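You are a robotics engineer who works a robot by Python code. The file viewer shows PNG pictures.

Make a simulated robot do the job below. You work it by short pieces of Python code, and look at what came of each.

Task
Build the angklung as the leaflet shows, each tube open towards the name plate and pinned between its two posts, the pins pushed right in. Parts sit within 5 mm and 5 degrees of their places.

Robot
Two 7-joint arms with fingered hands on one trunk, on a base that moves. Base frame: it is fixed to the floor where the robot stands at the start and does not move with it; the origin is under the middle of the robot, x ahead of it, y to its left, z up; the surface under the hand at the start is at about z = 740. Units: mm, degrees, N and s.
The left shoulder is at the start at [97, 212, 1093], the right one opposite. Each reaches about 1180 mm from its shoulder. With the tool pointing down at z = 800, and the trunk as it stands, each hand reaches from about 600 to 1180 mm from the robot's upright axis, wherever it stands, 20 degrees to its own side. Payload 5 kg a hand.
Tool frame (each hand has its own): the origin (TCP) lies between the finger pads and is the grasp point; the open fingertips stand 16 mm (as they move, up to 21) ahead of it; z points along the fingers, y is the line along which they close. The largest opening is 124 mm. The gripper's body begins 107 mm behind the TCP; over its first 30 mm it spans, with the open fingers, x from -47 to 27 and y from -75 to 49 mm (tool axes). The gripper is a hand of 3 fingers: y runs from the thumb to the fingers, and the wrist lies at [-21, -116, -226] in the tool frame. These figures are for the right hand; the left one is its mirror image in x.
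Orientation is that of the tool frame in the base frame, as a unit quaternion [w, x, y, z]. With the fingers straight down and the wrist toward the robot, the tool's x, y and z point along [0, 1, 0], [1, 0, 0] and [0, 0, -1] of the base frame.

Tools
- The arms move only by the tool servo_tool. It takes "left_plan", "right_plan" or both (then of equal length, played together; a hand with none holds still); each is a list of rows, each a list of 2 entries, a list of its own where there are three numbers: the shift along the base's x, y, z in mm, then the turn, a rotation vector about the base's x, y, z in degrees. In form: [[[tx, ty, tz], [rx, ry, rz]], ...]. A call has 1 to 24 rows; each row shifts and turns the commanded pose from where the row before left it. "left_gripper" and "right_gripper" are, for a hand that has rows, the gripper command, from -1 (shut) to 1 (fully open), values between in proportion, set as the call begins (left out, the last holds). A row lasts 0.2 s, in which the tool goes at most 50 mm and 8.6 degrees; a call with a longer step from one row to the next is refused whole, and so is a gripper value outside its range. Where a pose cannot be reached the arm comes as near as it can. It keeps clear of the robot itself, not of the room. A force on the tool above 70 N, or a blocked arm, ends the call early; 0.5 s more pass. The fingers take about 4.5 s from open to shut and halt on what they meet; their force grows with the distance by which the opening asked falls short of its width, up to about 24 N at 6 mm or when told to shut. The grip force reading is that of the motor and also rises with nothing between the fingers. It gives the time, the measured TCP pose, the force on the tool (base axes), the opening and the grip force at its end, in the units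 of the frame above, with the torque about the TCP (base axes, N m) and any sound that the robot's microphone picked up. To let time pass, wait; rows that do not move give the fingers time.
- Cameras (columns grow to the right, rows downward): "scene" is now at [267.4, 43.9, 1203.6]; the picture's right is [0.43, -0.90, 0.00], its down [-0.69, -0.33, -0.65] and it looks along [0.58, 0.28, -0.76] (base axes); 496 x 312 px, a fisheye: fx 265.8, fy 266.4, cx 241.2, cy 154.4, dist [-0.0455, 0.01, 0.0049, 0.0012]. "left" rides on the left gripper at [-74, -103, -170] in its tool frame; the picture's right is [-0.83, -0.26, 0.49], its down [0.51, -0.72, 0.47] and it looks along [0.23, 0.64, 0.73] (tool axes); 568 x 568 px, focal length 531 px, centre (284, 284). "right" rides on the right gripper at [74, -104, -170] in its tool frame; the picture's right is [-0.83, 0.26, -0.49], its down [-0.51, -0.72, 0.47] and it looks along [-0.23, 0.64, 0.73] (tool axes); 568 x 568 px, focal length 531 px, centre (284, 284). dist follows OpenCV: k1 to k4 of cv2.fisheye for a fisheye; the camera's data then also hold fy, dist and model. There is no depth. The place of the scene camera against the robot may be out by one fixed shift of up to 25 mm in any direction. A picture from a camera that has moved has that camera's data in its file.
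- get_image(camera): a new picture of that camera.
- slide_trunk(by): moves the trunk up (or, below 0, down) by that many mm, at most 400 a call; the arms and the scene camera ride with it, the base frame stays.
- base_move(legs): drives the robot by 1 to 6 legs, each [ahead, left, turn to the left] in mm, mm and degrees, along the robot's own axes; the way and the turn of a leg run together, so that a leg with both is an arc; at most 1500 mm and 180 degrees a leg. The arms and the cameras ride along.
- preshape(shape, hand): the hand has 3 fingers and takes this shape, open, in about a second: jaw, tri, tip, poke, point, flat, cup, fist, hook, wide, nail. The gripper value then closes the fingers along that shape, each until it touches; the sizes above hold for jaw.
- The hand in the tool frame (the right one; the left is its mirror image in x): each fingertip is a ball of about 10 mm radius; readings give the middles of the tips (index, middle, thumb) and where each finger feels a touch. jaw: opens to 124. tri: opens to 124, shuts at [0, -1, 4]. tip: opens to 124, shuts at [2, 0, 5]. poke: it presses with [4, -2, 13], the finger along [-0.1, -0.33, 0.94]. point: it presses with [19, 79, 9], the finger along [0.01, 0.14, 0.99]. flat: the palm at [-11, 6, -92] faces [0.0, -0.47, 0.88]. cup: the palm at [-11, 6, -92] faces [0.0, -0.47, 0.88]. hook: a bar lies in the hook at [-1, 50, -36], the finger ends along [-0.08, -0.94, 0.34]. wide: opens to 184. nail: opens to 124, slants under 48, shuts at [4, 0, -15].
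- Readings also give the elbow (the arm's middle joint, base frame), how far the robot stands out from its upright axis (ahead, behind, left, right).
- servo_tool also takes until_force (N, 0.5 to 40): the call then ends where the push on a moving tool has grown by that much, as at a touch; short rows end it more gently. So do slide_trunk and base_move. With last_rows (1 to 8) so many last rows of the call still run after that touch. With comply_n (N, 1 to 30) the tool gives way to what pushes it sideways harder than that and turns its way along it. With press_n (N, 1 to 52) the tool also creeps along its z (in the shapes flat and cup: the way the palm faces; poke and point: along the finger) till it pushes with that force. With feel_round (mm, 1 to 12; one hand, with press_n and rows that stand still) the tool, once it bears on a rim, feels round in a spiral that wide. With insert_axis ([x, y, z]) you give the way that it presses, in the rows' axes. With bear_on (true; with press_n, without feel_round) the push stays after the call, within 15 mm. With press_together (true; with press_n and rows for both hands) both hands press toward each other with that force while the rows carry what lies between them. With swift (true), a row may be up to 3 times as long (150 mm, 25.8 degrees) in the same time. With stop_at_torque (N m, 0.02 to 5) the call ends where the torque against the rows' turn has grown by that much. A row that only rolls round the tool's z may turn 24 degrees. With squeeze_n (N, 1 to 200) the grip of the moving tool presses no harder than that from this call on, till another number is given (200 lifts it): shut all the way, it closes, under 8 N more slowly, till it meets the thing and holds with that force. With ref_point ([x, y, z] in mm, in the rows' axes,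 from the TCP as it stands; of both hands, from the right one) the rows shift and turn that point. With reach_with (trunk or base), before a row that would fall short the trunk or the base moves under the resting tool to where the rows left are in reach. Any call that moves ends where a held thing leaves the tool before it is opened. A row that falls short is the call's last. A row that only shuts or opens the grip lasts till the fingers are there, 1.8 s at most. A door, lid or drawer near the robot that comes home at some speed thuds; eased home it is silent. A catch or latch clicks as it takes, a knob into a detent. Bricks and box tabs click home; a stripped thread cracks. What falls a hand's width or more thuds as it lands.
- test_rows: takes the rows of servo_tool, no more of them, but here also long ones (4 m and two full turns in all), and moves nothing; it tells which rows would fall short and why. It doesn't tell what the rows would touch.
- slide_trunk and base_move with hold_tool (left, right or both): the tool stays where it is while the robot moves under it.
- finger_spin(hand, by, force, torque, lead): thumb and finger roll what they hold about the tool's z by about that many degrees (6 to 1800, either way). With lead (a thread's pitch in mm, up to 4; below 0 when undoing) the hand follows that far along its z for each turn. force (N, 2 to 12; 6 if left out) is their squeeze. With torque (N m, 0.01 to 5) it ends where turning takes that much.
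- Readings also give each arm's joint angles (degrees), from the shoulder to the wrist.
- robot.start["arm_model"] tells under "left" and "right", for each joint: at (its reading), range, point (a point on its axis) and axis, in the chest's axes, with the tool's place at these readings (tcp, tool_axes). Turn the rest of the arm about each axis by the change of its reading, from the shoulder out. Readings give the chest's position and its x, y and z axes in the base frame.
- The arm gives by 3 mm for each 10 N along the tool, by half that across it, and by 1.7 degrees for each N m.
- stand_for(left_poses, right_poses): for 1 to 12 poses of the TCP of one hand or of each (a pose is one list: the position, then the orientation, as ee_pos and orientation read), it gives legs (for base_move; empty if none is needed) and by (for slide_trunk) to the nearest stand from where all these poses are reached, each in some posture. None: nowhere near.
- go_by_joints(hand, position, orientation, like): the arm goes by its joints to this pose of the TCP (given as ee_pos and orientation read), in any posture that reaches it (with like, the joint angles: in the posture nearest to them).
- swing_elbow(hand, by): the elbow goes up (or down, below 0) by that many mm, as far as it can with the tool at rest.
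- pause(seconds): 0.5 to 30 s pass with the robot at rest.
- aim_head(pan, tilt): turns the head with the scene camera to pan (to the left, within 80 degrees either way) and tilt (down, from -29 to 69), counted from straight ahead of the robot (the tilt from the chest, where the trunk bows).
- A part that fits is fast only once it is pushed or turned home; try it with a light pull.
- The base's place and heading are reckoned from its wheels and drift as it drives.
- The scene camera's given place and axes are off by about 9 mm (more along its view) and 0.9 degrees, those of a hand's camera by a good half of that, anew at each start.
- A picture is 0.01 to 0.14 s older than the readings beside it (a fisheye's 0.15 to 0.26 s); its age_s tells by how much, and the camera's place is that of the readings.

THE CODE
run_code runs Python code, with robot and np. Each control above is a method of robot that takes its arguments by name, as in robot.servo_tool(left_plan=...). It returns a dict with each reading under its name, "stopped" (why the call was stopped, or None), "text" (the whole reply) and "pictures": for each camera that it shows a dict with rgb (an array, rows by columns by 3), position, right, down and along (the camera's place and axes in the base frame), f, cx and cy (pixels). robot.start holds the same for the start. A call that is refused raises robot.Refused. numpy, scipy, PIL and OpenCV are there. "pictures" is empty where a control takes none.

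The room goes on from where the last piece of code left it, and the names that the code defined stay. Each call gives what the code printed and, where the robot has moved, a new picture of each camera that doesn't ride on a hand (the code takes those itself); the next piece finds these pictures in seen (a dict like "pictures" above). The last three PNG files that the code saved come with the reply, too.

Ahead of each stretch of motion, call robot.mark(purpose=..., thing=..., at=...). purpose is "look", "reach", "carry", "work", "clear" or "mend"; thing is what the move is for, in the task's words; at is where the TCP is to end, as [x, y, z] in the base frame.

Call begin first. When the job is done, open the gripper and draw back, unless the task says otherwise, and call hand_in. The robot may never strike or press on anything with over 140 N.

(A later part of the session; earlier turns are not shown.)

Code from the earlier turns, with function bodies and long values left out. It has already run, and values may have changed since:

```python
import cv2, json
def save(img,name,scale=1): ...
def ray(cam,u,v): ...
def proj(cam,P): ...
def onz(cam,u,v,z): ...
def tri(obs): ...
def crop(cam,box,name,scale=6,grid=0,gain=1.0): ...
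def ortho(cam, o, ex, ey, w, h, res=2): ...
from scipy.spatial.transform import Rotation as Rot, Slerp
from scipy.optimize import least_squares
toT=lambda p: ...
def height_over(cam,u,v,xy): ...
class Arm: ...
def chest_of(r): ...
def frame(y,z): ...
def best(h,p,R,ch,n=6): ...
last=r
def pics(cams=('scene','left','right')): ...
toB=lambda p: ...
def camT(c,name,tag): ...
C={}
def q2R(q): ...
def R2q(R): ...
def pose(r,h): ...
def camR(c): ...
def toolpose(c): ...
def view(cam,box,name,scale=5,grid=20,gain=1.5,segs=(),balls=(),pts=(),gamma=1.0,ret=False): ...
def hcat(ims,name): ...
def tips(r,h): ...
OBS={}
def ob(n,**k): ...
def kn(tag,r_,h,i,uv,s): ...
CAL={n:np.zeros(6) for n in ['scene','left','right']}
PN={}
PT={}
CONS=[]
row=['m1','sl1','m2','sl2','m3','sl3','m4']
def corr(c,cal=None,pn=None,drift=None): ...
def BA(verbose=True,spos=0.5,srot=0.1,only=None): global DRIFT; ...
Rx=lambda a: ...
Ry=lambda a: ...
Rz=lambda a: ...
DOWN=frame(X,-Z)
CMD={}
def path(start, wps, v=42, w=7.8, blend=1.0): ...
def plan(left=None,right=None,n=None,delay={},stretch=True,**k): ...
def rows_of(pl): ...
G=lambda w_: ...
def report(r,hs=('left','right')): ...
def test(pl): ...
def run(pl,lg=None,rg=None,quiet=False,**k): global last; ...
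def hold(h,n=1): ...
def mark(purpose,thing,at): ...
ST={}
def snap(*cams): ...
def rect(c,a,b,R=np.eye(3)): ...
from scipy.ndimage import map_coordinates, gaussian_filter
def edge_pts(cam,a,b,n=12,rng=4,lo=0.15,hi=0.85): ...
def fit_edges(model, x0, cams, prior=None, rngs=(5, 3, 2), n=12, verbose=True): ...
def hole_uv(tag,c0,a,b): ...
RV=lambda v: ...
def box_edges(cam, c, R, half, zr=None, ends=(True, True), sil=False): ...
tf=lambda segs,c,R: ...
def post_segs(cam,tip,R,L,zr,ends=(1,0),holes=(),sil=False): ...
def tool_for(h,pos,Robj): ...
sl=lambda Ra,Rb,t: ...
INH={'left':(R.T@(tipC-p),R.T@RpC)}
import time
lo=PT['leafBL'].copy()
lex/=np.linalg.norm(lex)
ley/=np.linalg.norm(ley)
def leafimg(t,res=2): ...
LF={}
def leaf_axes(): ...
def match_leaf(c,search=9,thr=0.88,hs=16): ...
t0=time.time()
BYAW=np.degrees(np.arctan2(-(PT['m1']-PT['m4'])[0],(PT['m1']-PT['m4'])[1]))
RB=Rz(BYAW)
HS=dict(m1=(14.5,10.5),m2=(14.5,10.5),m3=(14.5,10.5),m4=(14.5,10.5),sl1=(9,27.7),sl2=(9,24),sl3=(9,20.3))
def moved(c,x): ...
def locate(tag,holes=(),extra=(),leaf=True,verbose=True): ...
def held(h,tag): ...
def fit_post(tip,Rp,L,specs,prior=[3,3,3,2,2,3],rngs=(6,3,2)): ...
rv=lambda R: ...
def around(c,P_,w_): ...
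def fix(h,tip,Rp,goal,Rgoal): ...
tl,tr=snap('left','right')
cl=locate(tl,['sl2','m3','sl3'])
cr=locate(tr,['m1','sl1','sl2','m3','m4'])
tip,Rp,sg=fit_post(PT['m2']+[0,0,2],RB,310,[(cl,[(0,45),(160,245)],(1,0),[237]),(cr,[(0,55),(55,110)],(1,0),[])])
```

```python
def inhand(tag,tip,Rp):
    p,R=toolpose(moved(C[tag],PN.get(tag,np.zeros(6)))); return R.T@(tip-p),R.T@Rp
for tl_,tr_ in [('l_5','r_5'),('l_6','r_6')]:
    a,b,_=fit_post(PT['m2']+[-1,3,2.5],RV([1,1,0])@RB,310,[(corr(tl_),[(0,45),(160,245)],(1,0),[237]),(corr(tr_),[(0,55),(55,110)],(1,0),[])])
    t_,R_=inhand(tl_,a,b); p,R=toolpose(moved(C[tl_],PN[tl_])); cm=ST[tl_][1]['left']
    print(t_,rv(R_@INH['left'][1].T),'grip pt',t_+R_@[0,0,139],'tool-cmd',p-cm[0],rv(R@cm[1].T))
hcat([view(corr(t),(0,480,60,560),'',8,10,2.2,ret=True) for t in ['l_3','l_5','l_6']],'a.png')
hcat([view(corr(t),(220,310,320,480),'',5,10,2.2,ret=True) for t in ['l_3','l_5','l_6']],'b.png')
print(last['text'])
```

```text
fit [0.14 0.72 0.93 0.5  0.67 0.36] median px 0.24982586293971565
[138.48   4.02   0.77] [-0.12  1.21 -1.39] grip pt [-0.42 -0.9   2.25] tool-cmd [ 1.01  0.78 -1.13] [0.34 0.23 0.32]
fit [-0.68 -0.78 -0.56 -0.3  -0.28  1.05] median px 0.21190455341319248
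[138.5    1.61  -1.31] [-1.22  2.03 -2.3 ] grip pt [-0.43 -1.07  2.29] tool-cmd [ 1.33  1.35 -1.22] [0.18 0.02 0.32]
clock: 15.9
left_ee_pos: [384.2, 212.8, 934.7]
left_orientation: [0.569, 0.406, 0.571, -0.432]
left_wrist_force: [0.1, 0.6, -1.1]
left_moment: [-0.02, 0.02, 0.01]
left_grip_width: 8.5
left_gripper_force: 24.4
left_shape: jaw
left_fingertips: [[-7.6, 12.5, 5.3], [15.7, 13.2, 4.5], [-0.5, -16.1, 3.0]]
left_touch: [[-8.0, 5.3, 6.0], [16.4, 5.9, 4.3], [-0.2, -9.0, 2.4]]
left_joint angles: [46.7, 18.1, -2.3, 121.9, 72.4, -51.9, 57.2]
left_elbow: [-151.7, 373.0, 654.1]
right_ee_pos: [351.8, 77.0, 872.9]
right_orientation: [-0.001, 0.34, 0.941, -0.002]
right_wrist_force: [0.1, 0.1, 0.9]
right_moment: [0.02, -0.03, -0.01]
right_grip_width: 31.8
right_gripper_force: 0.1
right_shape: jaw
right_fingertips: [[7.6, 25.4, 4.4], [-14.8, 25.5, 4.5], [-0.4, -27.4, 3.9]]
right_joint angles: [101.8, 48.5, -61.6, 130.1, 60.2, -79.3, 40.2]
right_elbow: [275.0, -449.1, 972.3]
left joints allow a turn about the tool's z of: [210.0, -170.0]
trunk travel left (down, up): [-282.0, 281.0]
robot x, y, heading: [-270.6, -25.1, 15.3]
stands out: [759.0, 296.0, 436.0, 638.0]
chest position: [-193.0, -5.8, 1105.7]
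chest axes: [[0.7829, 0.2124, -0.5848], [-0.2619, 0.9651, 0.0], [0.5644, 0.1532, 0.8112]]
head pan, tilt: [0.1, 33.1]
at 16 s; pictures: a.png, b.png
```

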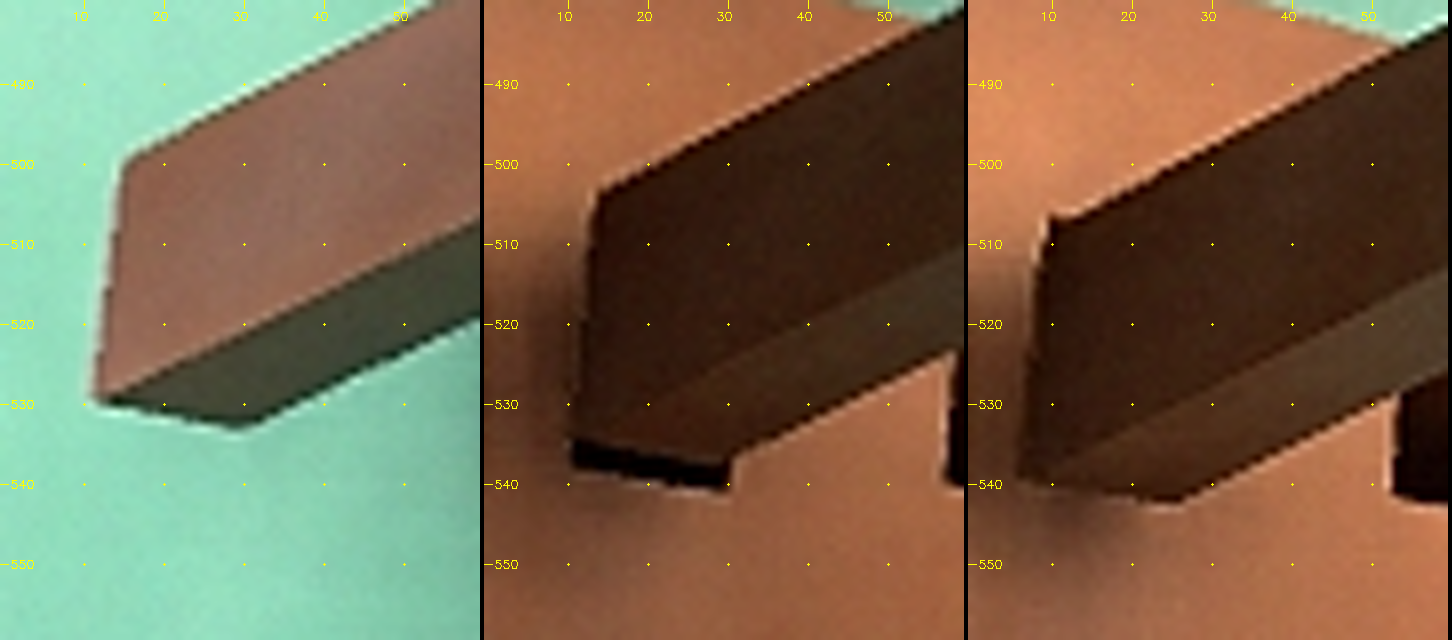

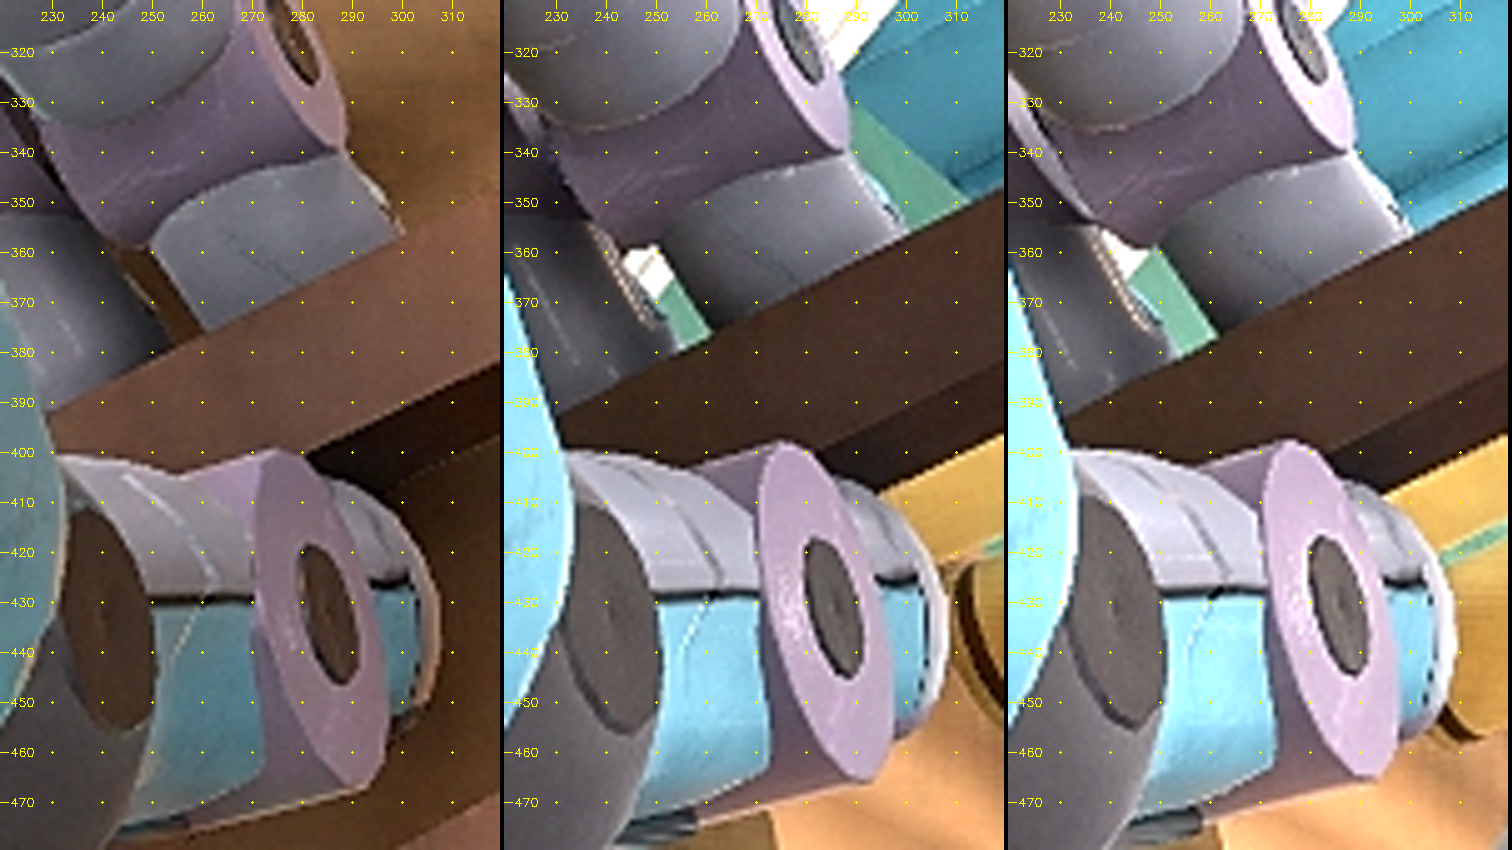

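```python
run(plan(left=[fix('left',tip,Rp,PT['m2']+[0,0,1.5],RB)],v=4))
def meas_post(m,L,specL,specR,hl,hr,guess,h='left',Rg=None,show=True):
    tl,tr=snap('left','right')
    cl=locate(tl,hl); cr=locate(tr,hr)
    specs=[(c,)+s for c,s in [(cl,specL),(cr,specR)] if s]
    tip,Rp,sg=fit_post(PT[m]+guess,RB if Rg is None else Rg,L,specs)
    print('tip-m',tip-PT[m],'tilt',rv(Rp@RB.T))
    t=tl if h=='left' else tr
    t_,R_=inhand(t,tip,Rp); p,R=toolpose(moved(C[t],PN[t])); print('in hand',t_,rv(R_@INH[h][1].T),'tool-cmd',p-CMD[h][0],rv(R@CMD[h][1].T))
    hcat([view(c[0],around(c[0],PT[m]+[0,0,15],50),'',8,0,2.2,segs=s+rect(PT[m],14.5,10.5,RB),ret=True) for c,s in zip(specs,sg)],'a.png')
    return tip,Rp
SL=([(0,45),(160,245)],(1,0),[237]); SR=([(0,55),(55,110)],(1,0),[])
tip,Rp=meas_post('m2',310,SL,SR,['sl2','m3','sl3'],['m1','sl1','sl2','m3','m4'],[0,0,1.5])
```

```text
t 16.7 stopped: None
  left pos [425.84 102.73 932.8 ] err [ 1.58  0.73 -2.43] rot err [-0.03  0.08  0.08] F [-0.05 -0.19  0.2 ] M [ 0.01 -0.02  0.  ] w 8.5 gf 24.3
    q [46.7, 17.6, -2.0, 121.3, 74.2, -52.2, 55.3] elbow [-50. 402. 654.] tips [[-7.6, 12.5, 5.3], [15.7, 13.2, 4.5], [-0.5, -16.1, 3.0]]
  | left_touch: [[-8.6, 4.8, 5.1], [15.9, 5.9, 4.3], [-0.2, -9.0, 3.0]]
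  | left joints allow a turn about the tool's z of: [210.0, -130.0]
['l_7', 'r_7']
l_7 leaf 11 pn [ 0.14  1.25  0.34  0.16 -0.02  0.16] max px 0.14570233709108038
r_7 leaf 7 pn [-0.35  0.42  0.91 -0.06  0.04 -0.07] max px 0.10710837098426396
fit [-0.9  -0.05 -0.83  0.13 -0.1   0.1 ] median px 0.21946496641097746
tip-m [-0.9  -0.05  0.67] tilt [ 0.13 -0.1   0.1 ]
in hand [138.64   2.41  -1.56] [-1.23  2.07 -1.93] tool-cmd [ 0.33  0.79 -1.89] [0.26 0.29 0.4 ]
at 17 s; pictures: scene, a.png
```

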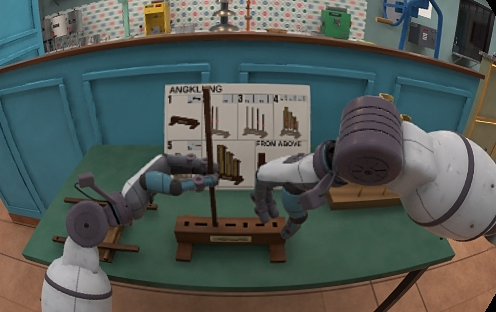

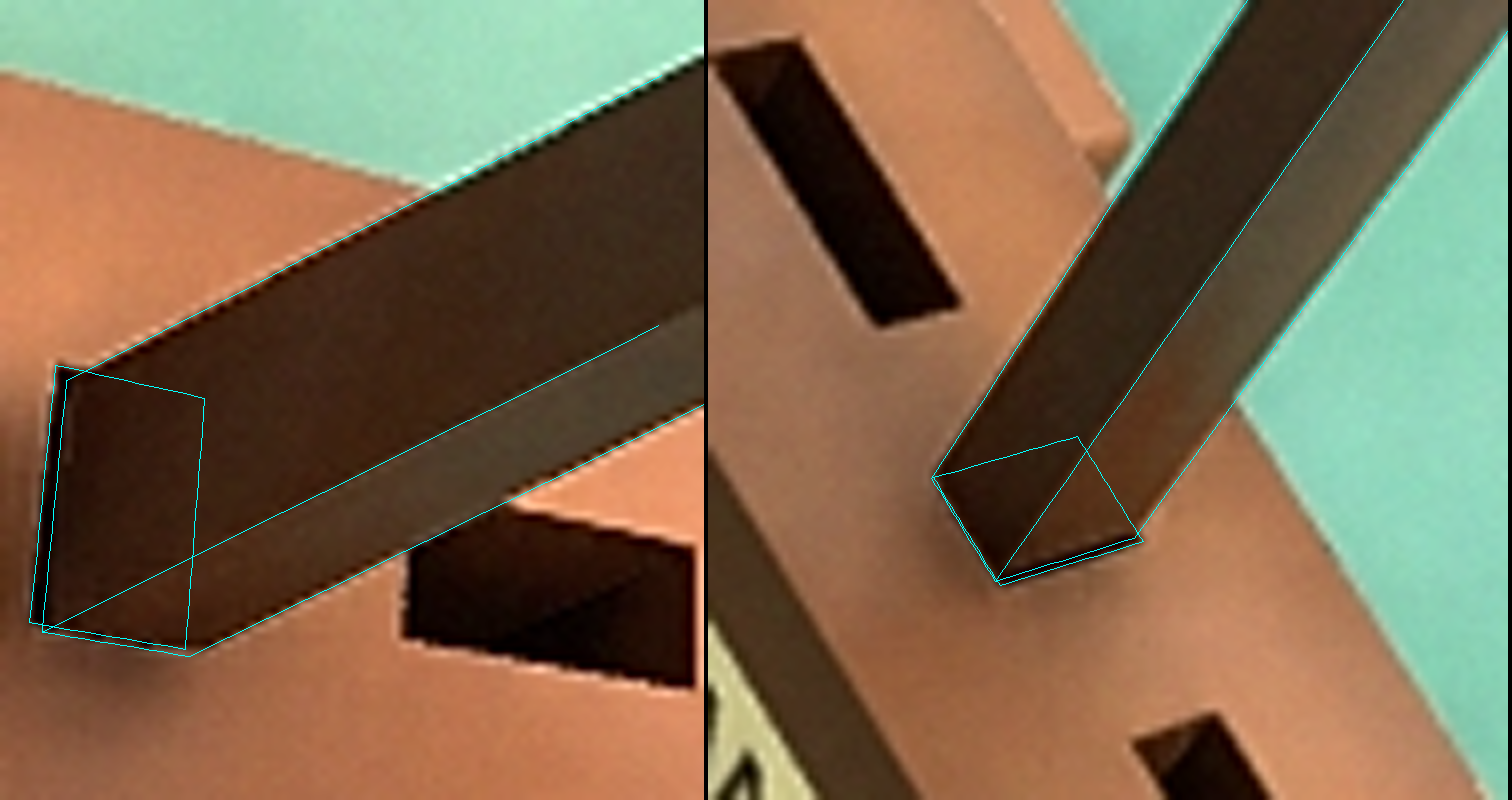

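```python
def steps(h,ds):
    p,R=CMD[h]; pos=np.vstack([p,p+np.cumsum(np.array(ds,float),0)]); return {h:(pos,np.array([R]*len(pos)))}
def resync(h):
    CMD[h]=pose(last,h)
mark('work','long post',CMD['left'][0]-[0,0,28])
r=run(steps('left',[[0.9,0,0],[0,0,-1],[0,0,-1.5],[0,0,-2.5],[0,0,-3],[0,0,-4]]),until_force=4)
if r['stopped']: resync('left')
tl,tr=snap('left','right')
cl=locate(tl,['m3','sl3']); cr=locate(tr,['m1','sl1','sl2','m3','m4'])
INH['left']=inhand('l_7',tip,Rp); print(held('left',tl)[0]-PT['m2'])
hcat([view(c,around(c,PT['m2']+[0,0,15],50),'',8,0,2.2,segs=rect(PT['m2'],14.5,10.5,RB),ret=True) for c in [cl,cr]],'a.png')
```

```text
t 18.3 stopped: None
  left pos [426.05 101.23 923.6 ] err [ 0.88 -0.78  0.37] rot err [-0.03  0.08  0.08] F [-0.41  0.01 -0.7 ] M [0.03 0.01 0.  ] w 8.5 gf 23.8
    q [46.0, 17.4, -2.2, 120.5, 74.9, -51.5, 53.6] elbow [-53. 400. 650.] tips [[-7.6, 12.5, 5.3], [15.7, 13.2, 4.5], [-0.5, -16.1, 3.0]]
  | left_touch: [[-8.0, 4.3, 5.5], [16.3, 5.7, 3.0], [-0.1, -8.1, 3.5]]
  | left joints allow a turn about the tool's z of: [210.0, -130.0]
['l_8', 'r_8']
l_8 leaf 11 pn [0.14 1.08 0.38 0.19 0.02 0.18] max px 0.915603226327363
r_8 leaf 7 pn [-0.39  0.44  0.88 -0.06  0.03 -0.08] max px 0.11217239319068996
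[ 0.43 -0.92 -9.51]
at 18 s; pictures: scene, a.png
```

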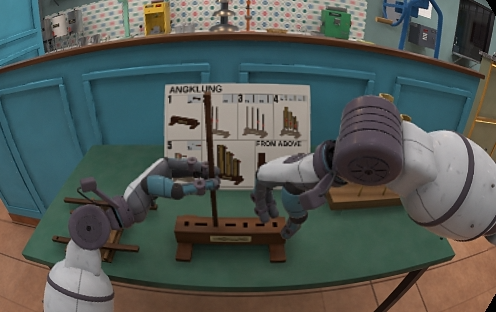

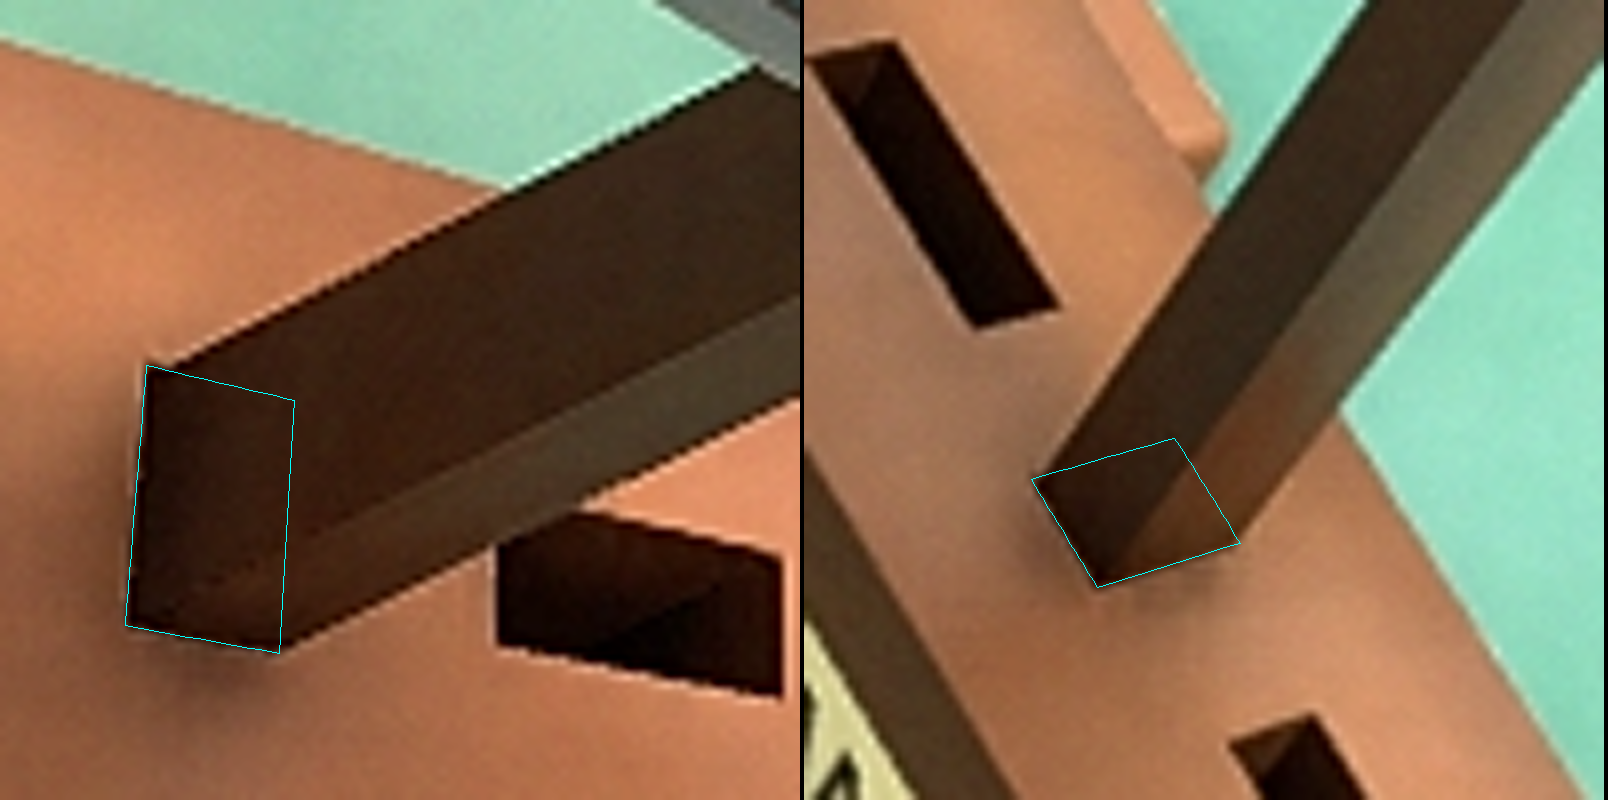

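```python
r=run(steps('left',[[0,0,-4]]*3+[[0,0,-2.5]]*8),until_force=10)
if r['stopped']: resync('left')
tl,tr=snap('left','right')
cl=locate(tl,[]); cr=locate(tr,['m1','sl1','sl2','m3','m4'])
tip,Rp=held('left',tl); print(tip-PT['m2'])
tip,Rp,sg=fit_post(tip,Rp,310,[(cl,[(160,245)],(0,0),[237]),(cr,[(35,110)],(0,0),[])]); print(tip-PT['m2'],rv(Rp@RB.T))
hcat([view(c,(0,0,568,568),'',1.4,0,1.8,segs=s,ret=True) for c,s in zip([cl,cr],sg)],'a.png')
```

```text
t 20.8 stopped: None
  left pos [425.55 101.67 895.3 ] err [ 0.39 -0.33  4.07] rot err [-0.21  0.05  0.14] F [ 0.52 -0.35  8.2 ] M [-0.06 -0.06 -0.01] w 8.3 gf 24.0
    q [43.9, 17.1, -2.4, 118.7, 77.3, -49.9, 48.8] elbow [-72. 396. 644.] tips [[-7.6, 12.5, 5.3], [16.4, 12.5, 3.2], [-1.4, -15.6, 3.0]]
  | left_touch: [[-8.4, 4.9, 4.6], [15.9, 6.2, 3.1], [-1.4, -9.1, 3.4]]
  | left joints allow a turn about the tool's z of: [200.0, -170.0]
['l_9', 'r_9']
l_9 leaf 13 pn [ 0.88  0.26 -0.91  0.23  0.02  0.13] max px 0.45397425292679827
r_9 leaf 8 pn [-0.37  0.41  0.94 -0.05  0.04 -0.08] max px 0.108152645956352
[  0.56  -0.08 -37.83]
fit [-1.34 -0.3   1.22 -0.02  0.48 -0.  ] median px 0.22425385364189512
[ -0.78  -0.38 -36.61] [-0.04  0.16  0.11]
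at 21 s; pictures: scene, a.png
```

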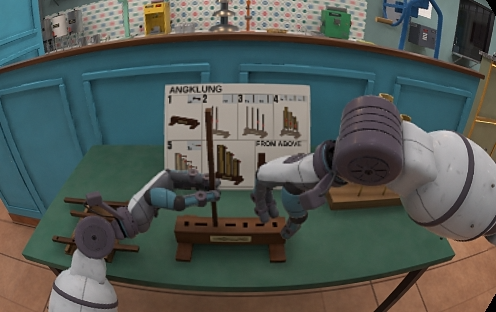

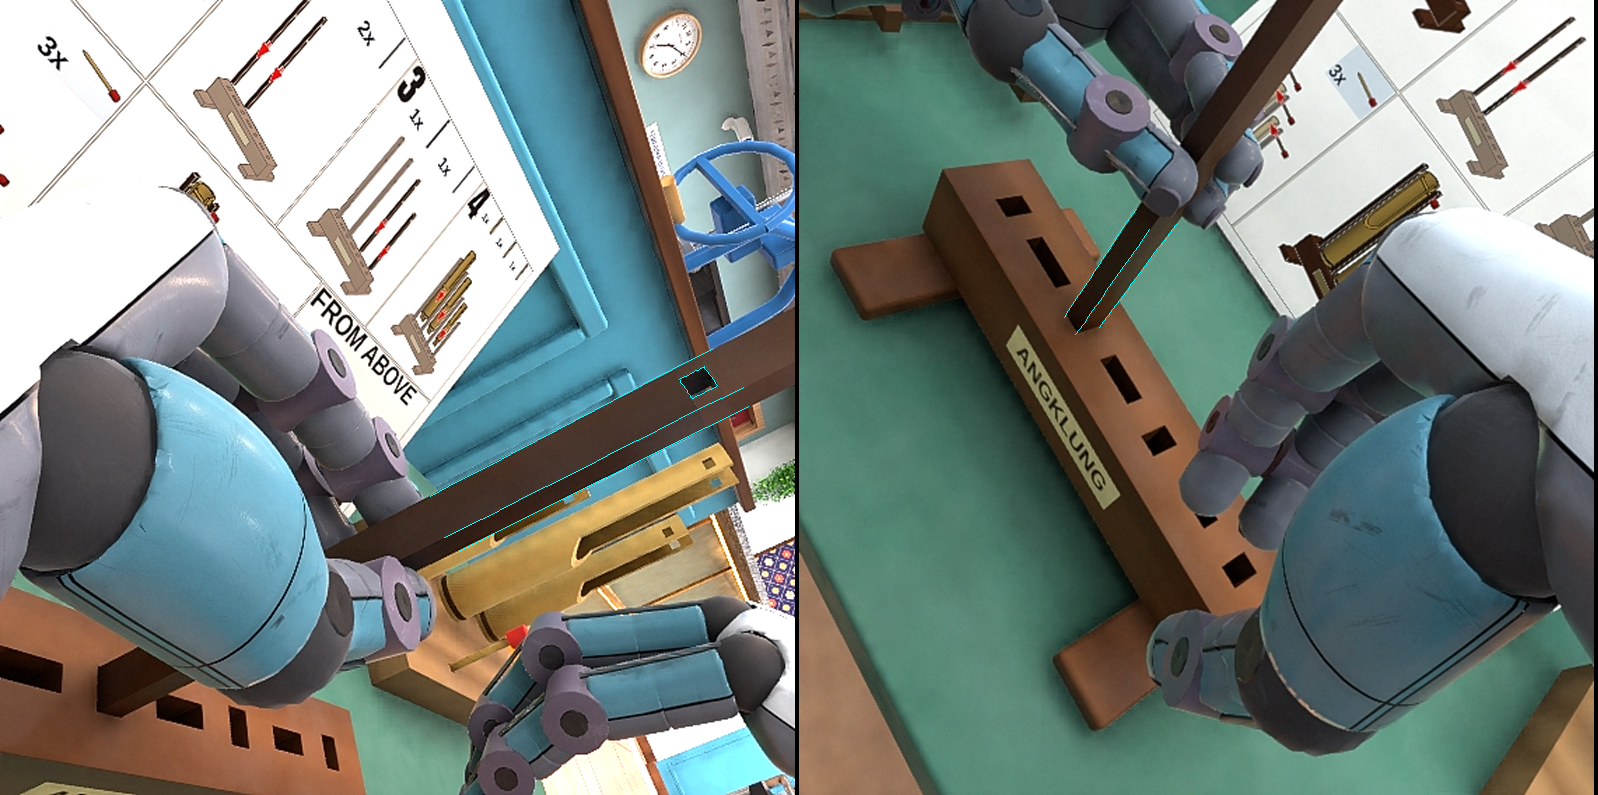

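```python
r=run(steps('left',[[0,0,-2]]*3))
def depth_check(m,L,h='left',specL=([(160,245)],(0,0),[237]),specR=([(40,110)],(0,0),[]),hr=['sl1','sl2','m3','m4'],hl=[]):
    tl,tr=snap('left','right')
    cl=locate(tl,hl); cr=locate(tr,hr)
    tip,Rp=held(h,tl if h=='left' else tr); print('by hand',tip-PT[m])
    tip,Rp,sg=fit_post(PT[m]-[0,0,36],RB,L,[(c,)+s for c,s in [(cl,specL),(cr,specR)] if s]); print('seen',tip-PT[m],rv(Rp@RB.T))
    hcat([view(c,(0,0,568,568),'',1.4,0,1.8,segs=sum(sg,[]),ret=True) for c in [cl,cr]],'a.png')
    return tip,Rp
depth_check('m2',310)
```

```text
t 21.7 stopped: None
  left pos [425.43 100.88 891.6 ] err [ 0.27 -1.13  6.37] rot err [-0.32 -0.34  0.09] F [ 1.23 -1.17 16.4 ] M [-0.04 -0.07  0.02] w 8.8 gf 24.1
    q [43.6, 17.0, -2.4, 118.4, 77.8, -49.5, 47.8] elbow [-72. 393. 643.] tips [[-9.7, 12.0, 6.3], [16.4, 12.5, 3.2], [-2.8, -16.0, 2.9]]
  | left_touch: [[-8.4, 4.9, 4.8], [15.5, 6.4, 3.5], [-3.2, -7.3, 4.1]]
  | left joints allow a turn about the tool's z of: [200.0, -170.0]
['l_10', 'r_10']
l_10 leaf 14 pn [-0.19  1.08 -0.44  0.3  -0.13  0.17] max px 2.245607406301872
r_10 leaf 8 pn [-0.74  0.59  0.25 -0.12  0.08 -0.06] max px 0.11522175222600595
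by hand [  1.63  -0.6  -41.21]
fit [-0.49 -0.21 -1.32  0.03  0.01 -0.25] median px 0.22956766464698186
seen [ -0.49  -0.21 -37.32] [ 0.03  0.01 -0.25]
at 22 s; pictures: scene, a.png
```

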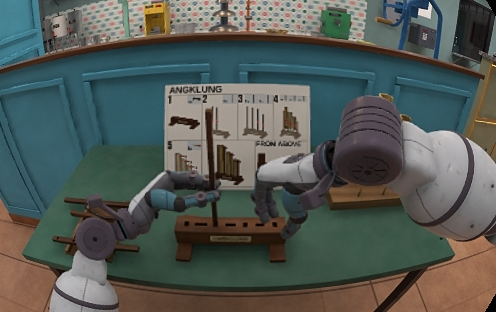

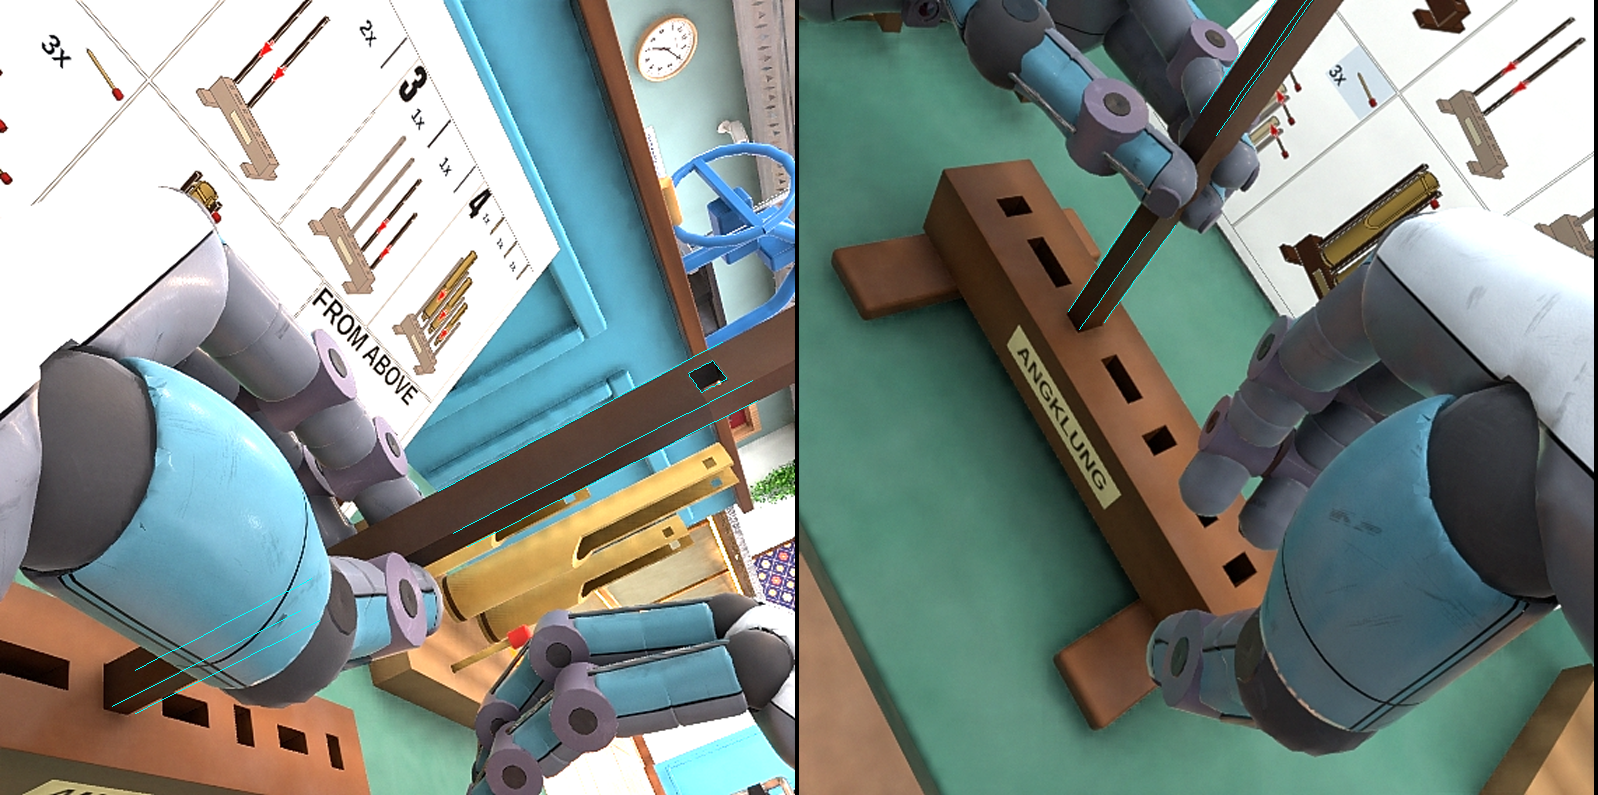

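```python
r=run(steps('left',[[0,0,5],[0,0,4],[0,0,2.5],[0,0,1.5],[0,0,0],[0,0,0],[0,0,0]]))
depth_check('m2',310)
```

```text
t 23.2 stopped: None
  left pos [426.92 103.27 899.1 ] err [1.76 1.26 0.87] rot err [0.03 0.13 0.03] F [ 0.65 -1.01  0.1 ] M [-0.    0.02  0.01] w 8.3 gf 23.6
    q [44.2, 17.4, -2.4, 119.0, 76.8, -50.2, 49.9] elbow [-63. 399. 647.] tips [[-8.9, 12.2, 4.5], [16.4, 12.5, 3.2], [-0.9, -15.5, 3.3]]
  | left_mean force: [0.06, -0.13, -0.02]
  | left_touch: [[-8.1, 4.7, 5.2], [16.1, 5.8, 3.5], [-1.3, -8.5, 3.3]]
  | right_mean force: [0.16, -0.11, 0.02]
  | left joints allow a turn about the tool's z of: [200.0, -170.0]
['l_11', 'r_11']
l_11 leaf 13 pn [ 0.25  1.32 -0.43  0.17  0.04  0.16] max px 0.39182680540744746
r_11 leaf 7 pn [-1.43  0.28  0.2  -0.07 -0.01  0.05] max px 0.11511914119554945
by hand [  0.56   0.81 -34.51]
fit [-0.21  0.03  0.65  0.    0.22 -0.53] median px 0.20408327413444644
seen [ -0.21   0.03 -35.35] [ 0.    0.22 -0.53]
at 23 s; pictures: scene, a.png
```

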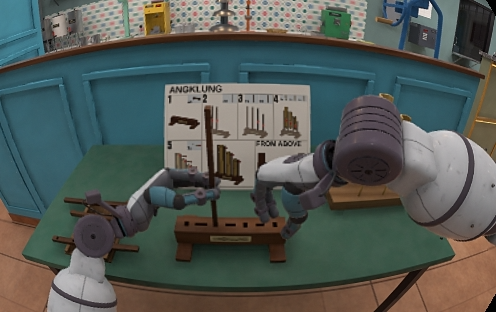

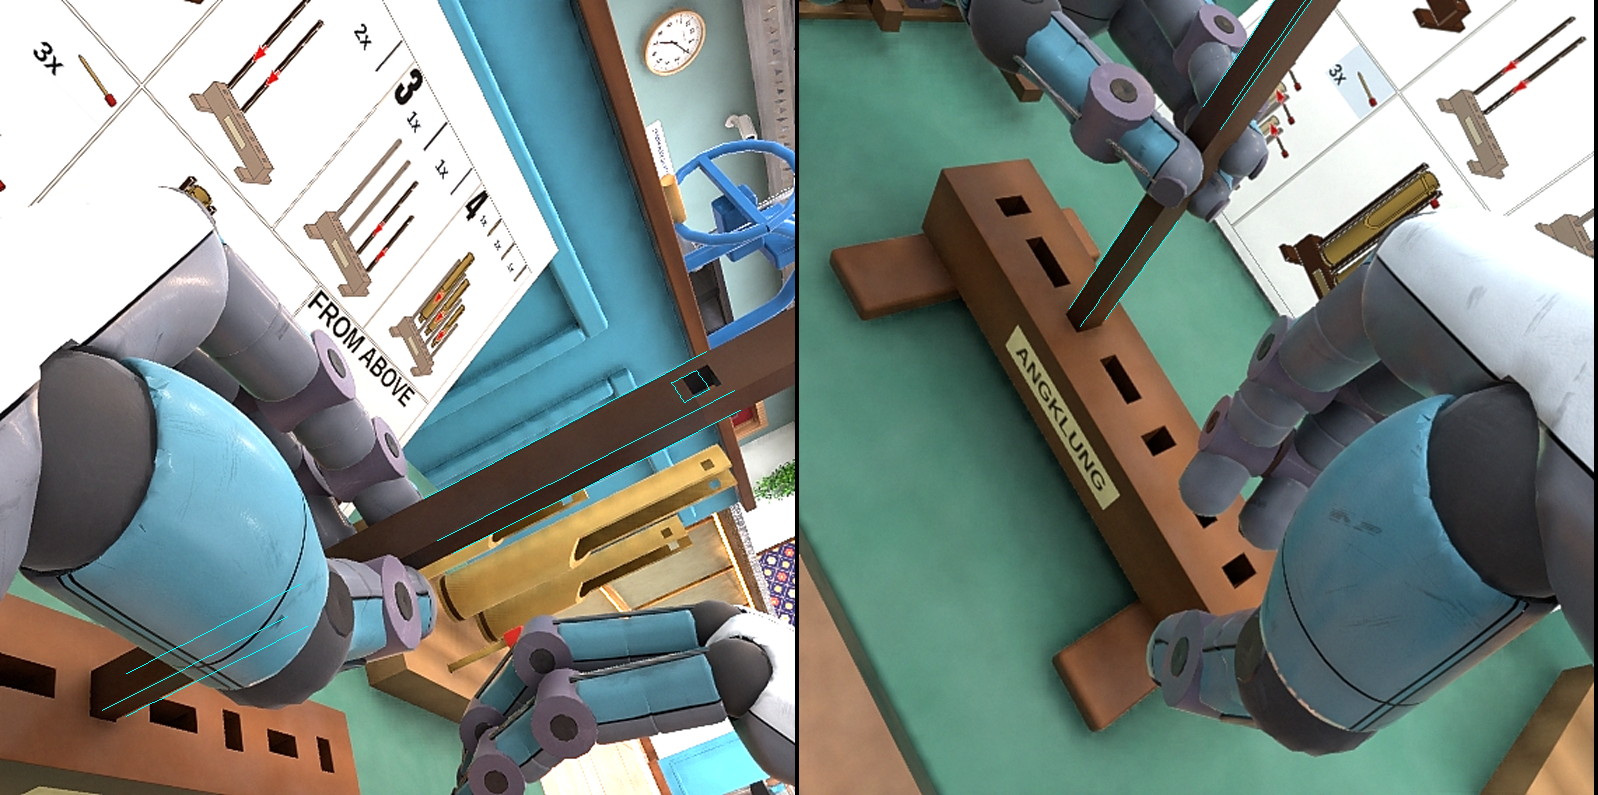

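```python
c=corr('r_2'); a=onz(c,102,120,794); print(a,height_over(c,87.7,162,a))
ex,ey=leaf_axes()
im=ortho(corr('l_5'),PT['L11']-45*ex+20*ey,ex,-ey,100,115,11); 
im2=ortho(corr('r1'),PT['L19']-35*ex+15*ey,ex,-ey,105,128,10)
save(np.clip(im*1.5,0,255),'a.png'); save(np.clip(im2*2.2,0,255),'b.png')
view(c,(10,100,180,240),'c.png',8,10,2)
```

```text
[400.33 192.66 794.  ] [400.39 192.6  751.67]
at 23 s; pictures: a.png, b.png, c.png
```

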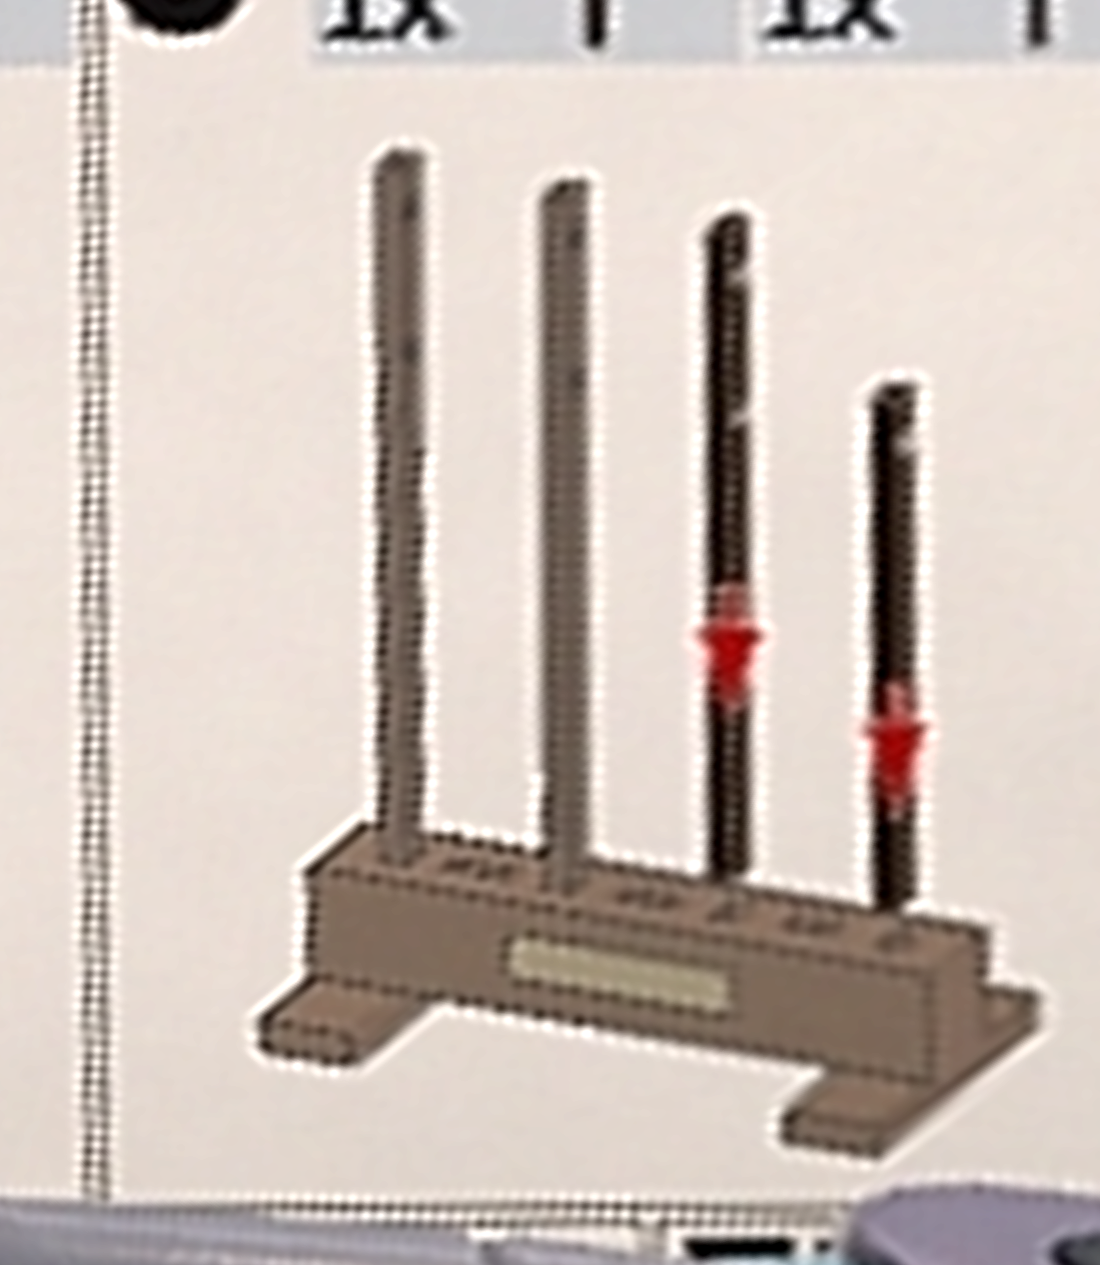

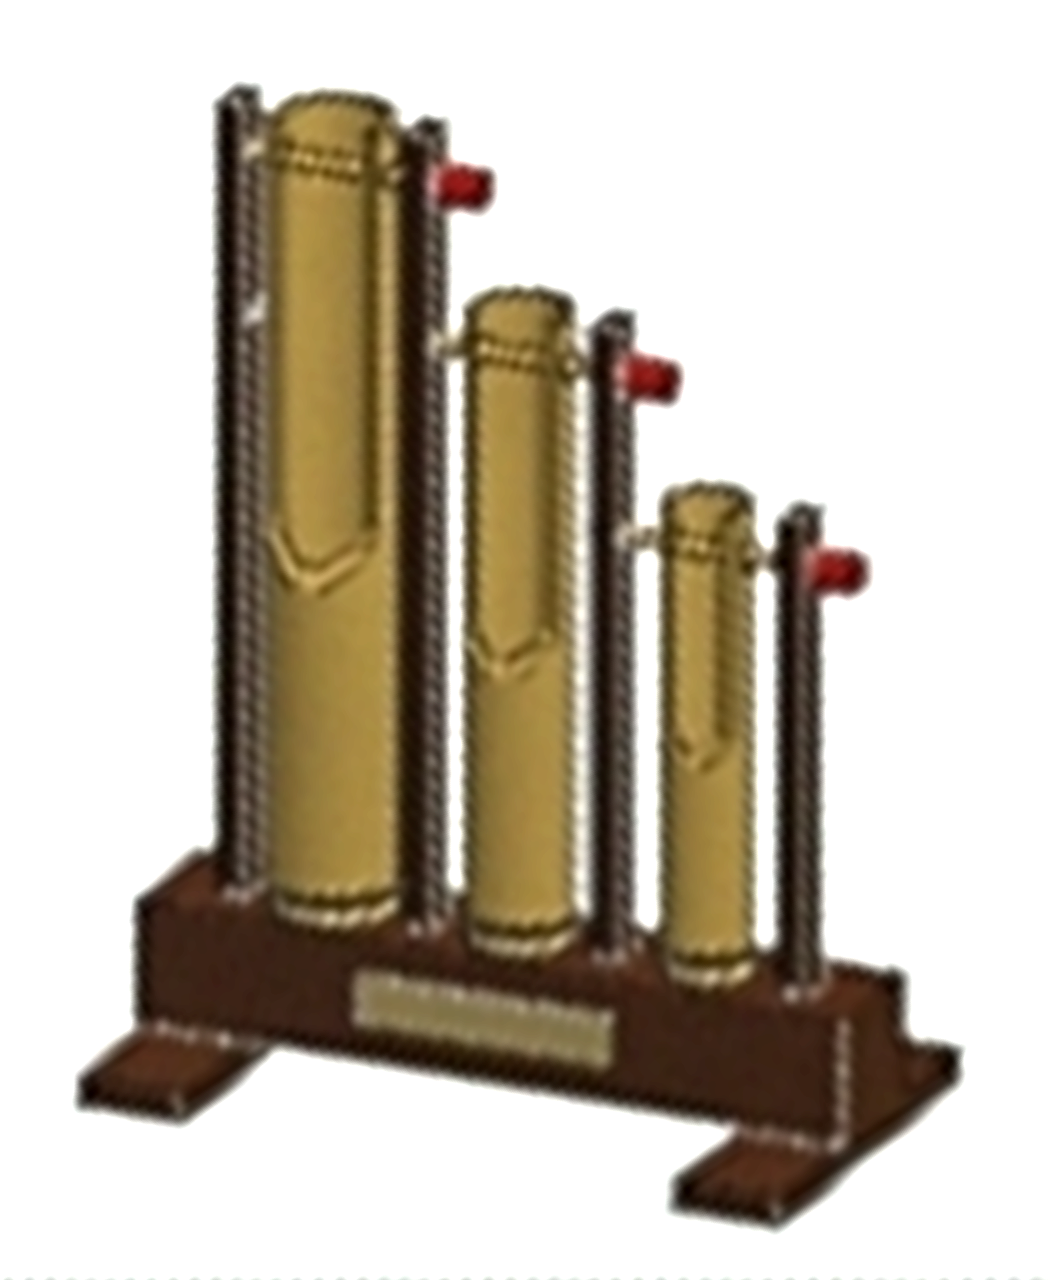

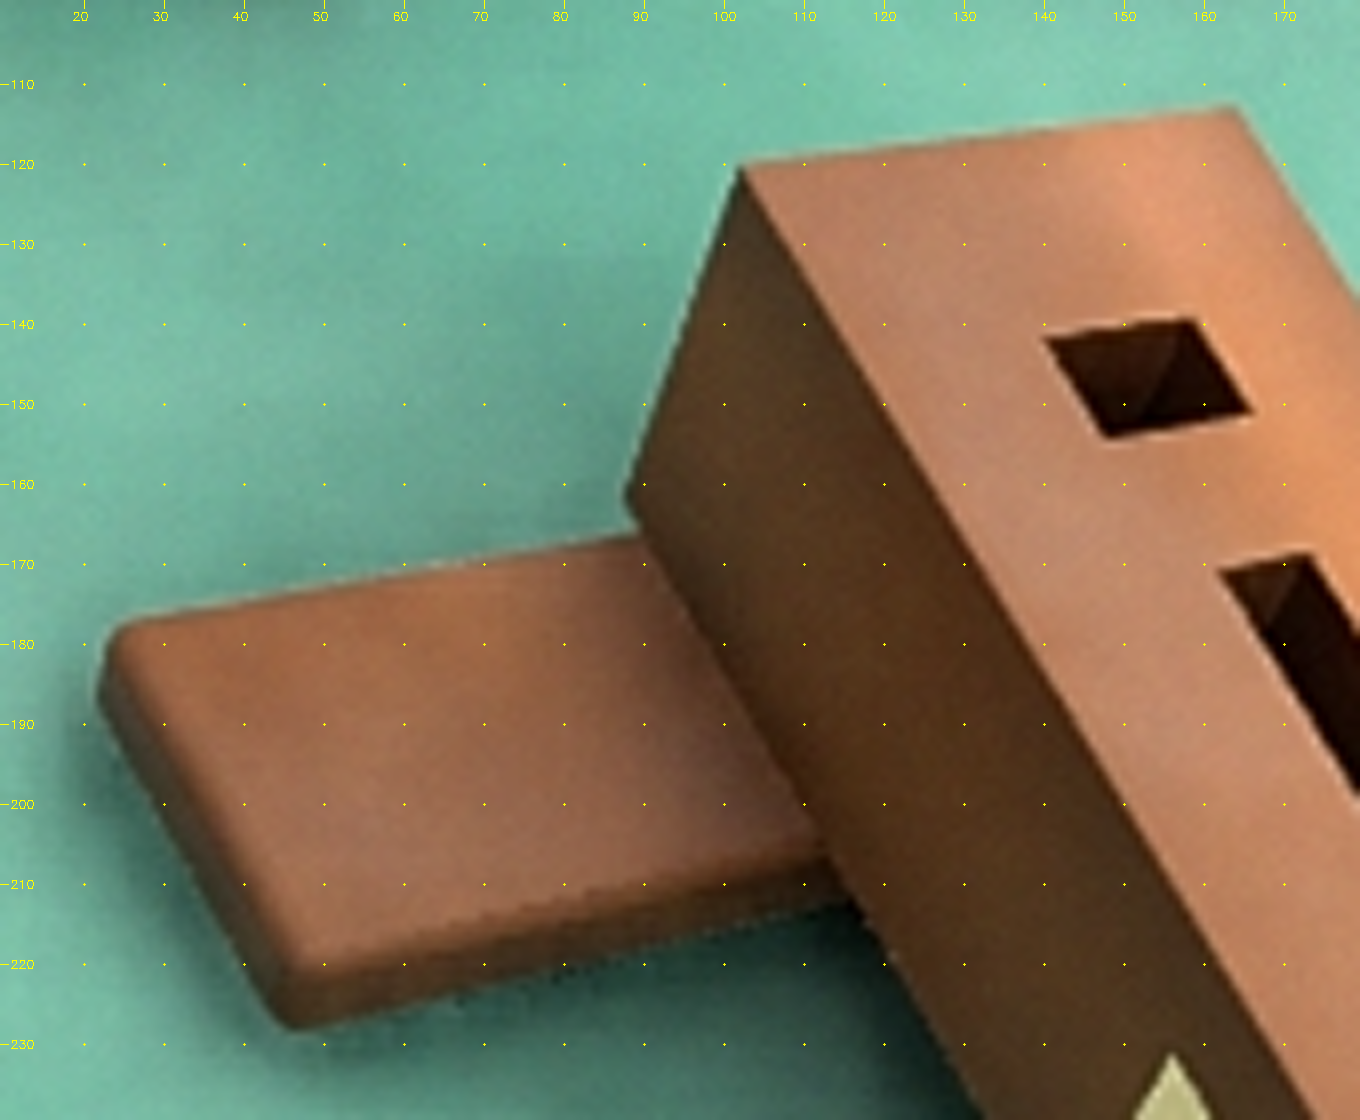

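```python
run(steps('left',[[0,0,-3.5],[0,0,-2.5]]),quiet=True); print(toT(last['left_wrist_force']))
mark('clear','long post',CMD['left'][0]+[0,40,5])
run(hold('left',1),lg=G(25),quiet=True); print(last['left_grip_width'])
mark('reach','second long post',[503,435,767])
p0,R0_=CMD['left']
pl=plan(left=[(p0+[0,35,3],None,16),([460,330,890],sl(R0_,DOWN,0.6)),([503,435,805],DOWN)])
test(pl); run(pl)
ts,tl,tr=snap('scene','left','right')
cl=locate(tl,[])
view(cl,(0,0,568,568),'a.png',2.5,20,1.6,segs=rect([502.7,418,768],14,310)+rect([452.6,418,768],14,200),balls=tips(last,'left'))
view(corr(ts),(30,170,170,280),'c.png',10,10,1.8)
```

```text
[-0.84  0.34  2.7 ]
26.3
16 rows: every row is in reach
left fingertips at the last pose, as now bent (base frame): [[394.0, 552.0, 801.0], [386.0, 575.0, 800.0], [346.0, 548.0, 801.0]]
t 28.9 stopped: None
  left pos [502.77 434.75 805.4 ] err [-0.23 -0.25  0.4 ] rot err [-0.    0.   -0.06] F [-0.62  0.38 -0.2 ] M [0.01 0.02 0.01] w 26.0 gf 0.2
    q [68.6, 54.0, -21.1, 108.5, 47.2, -81.2, 27.9] elbow [ 19. 636. 867.] tips [[-8.5, 21.8, 4.4], [16.0, 21.8, 4.8], [-0.1, -23.1, 4.3]]
  | left joints allow a turn about the tool's z of: [200.0, -130.0]
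['s_12', 'l_12', 'r_12']
at 29 s; pictures: scene, a.png, c.png
```

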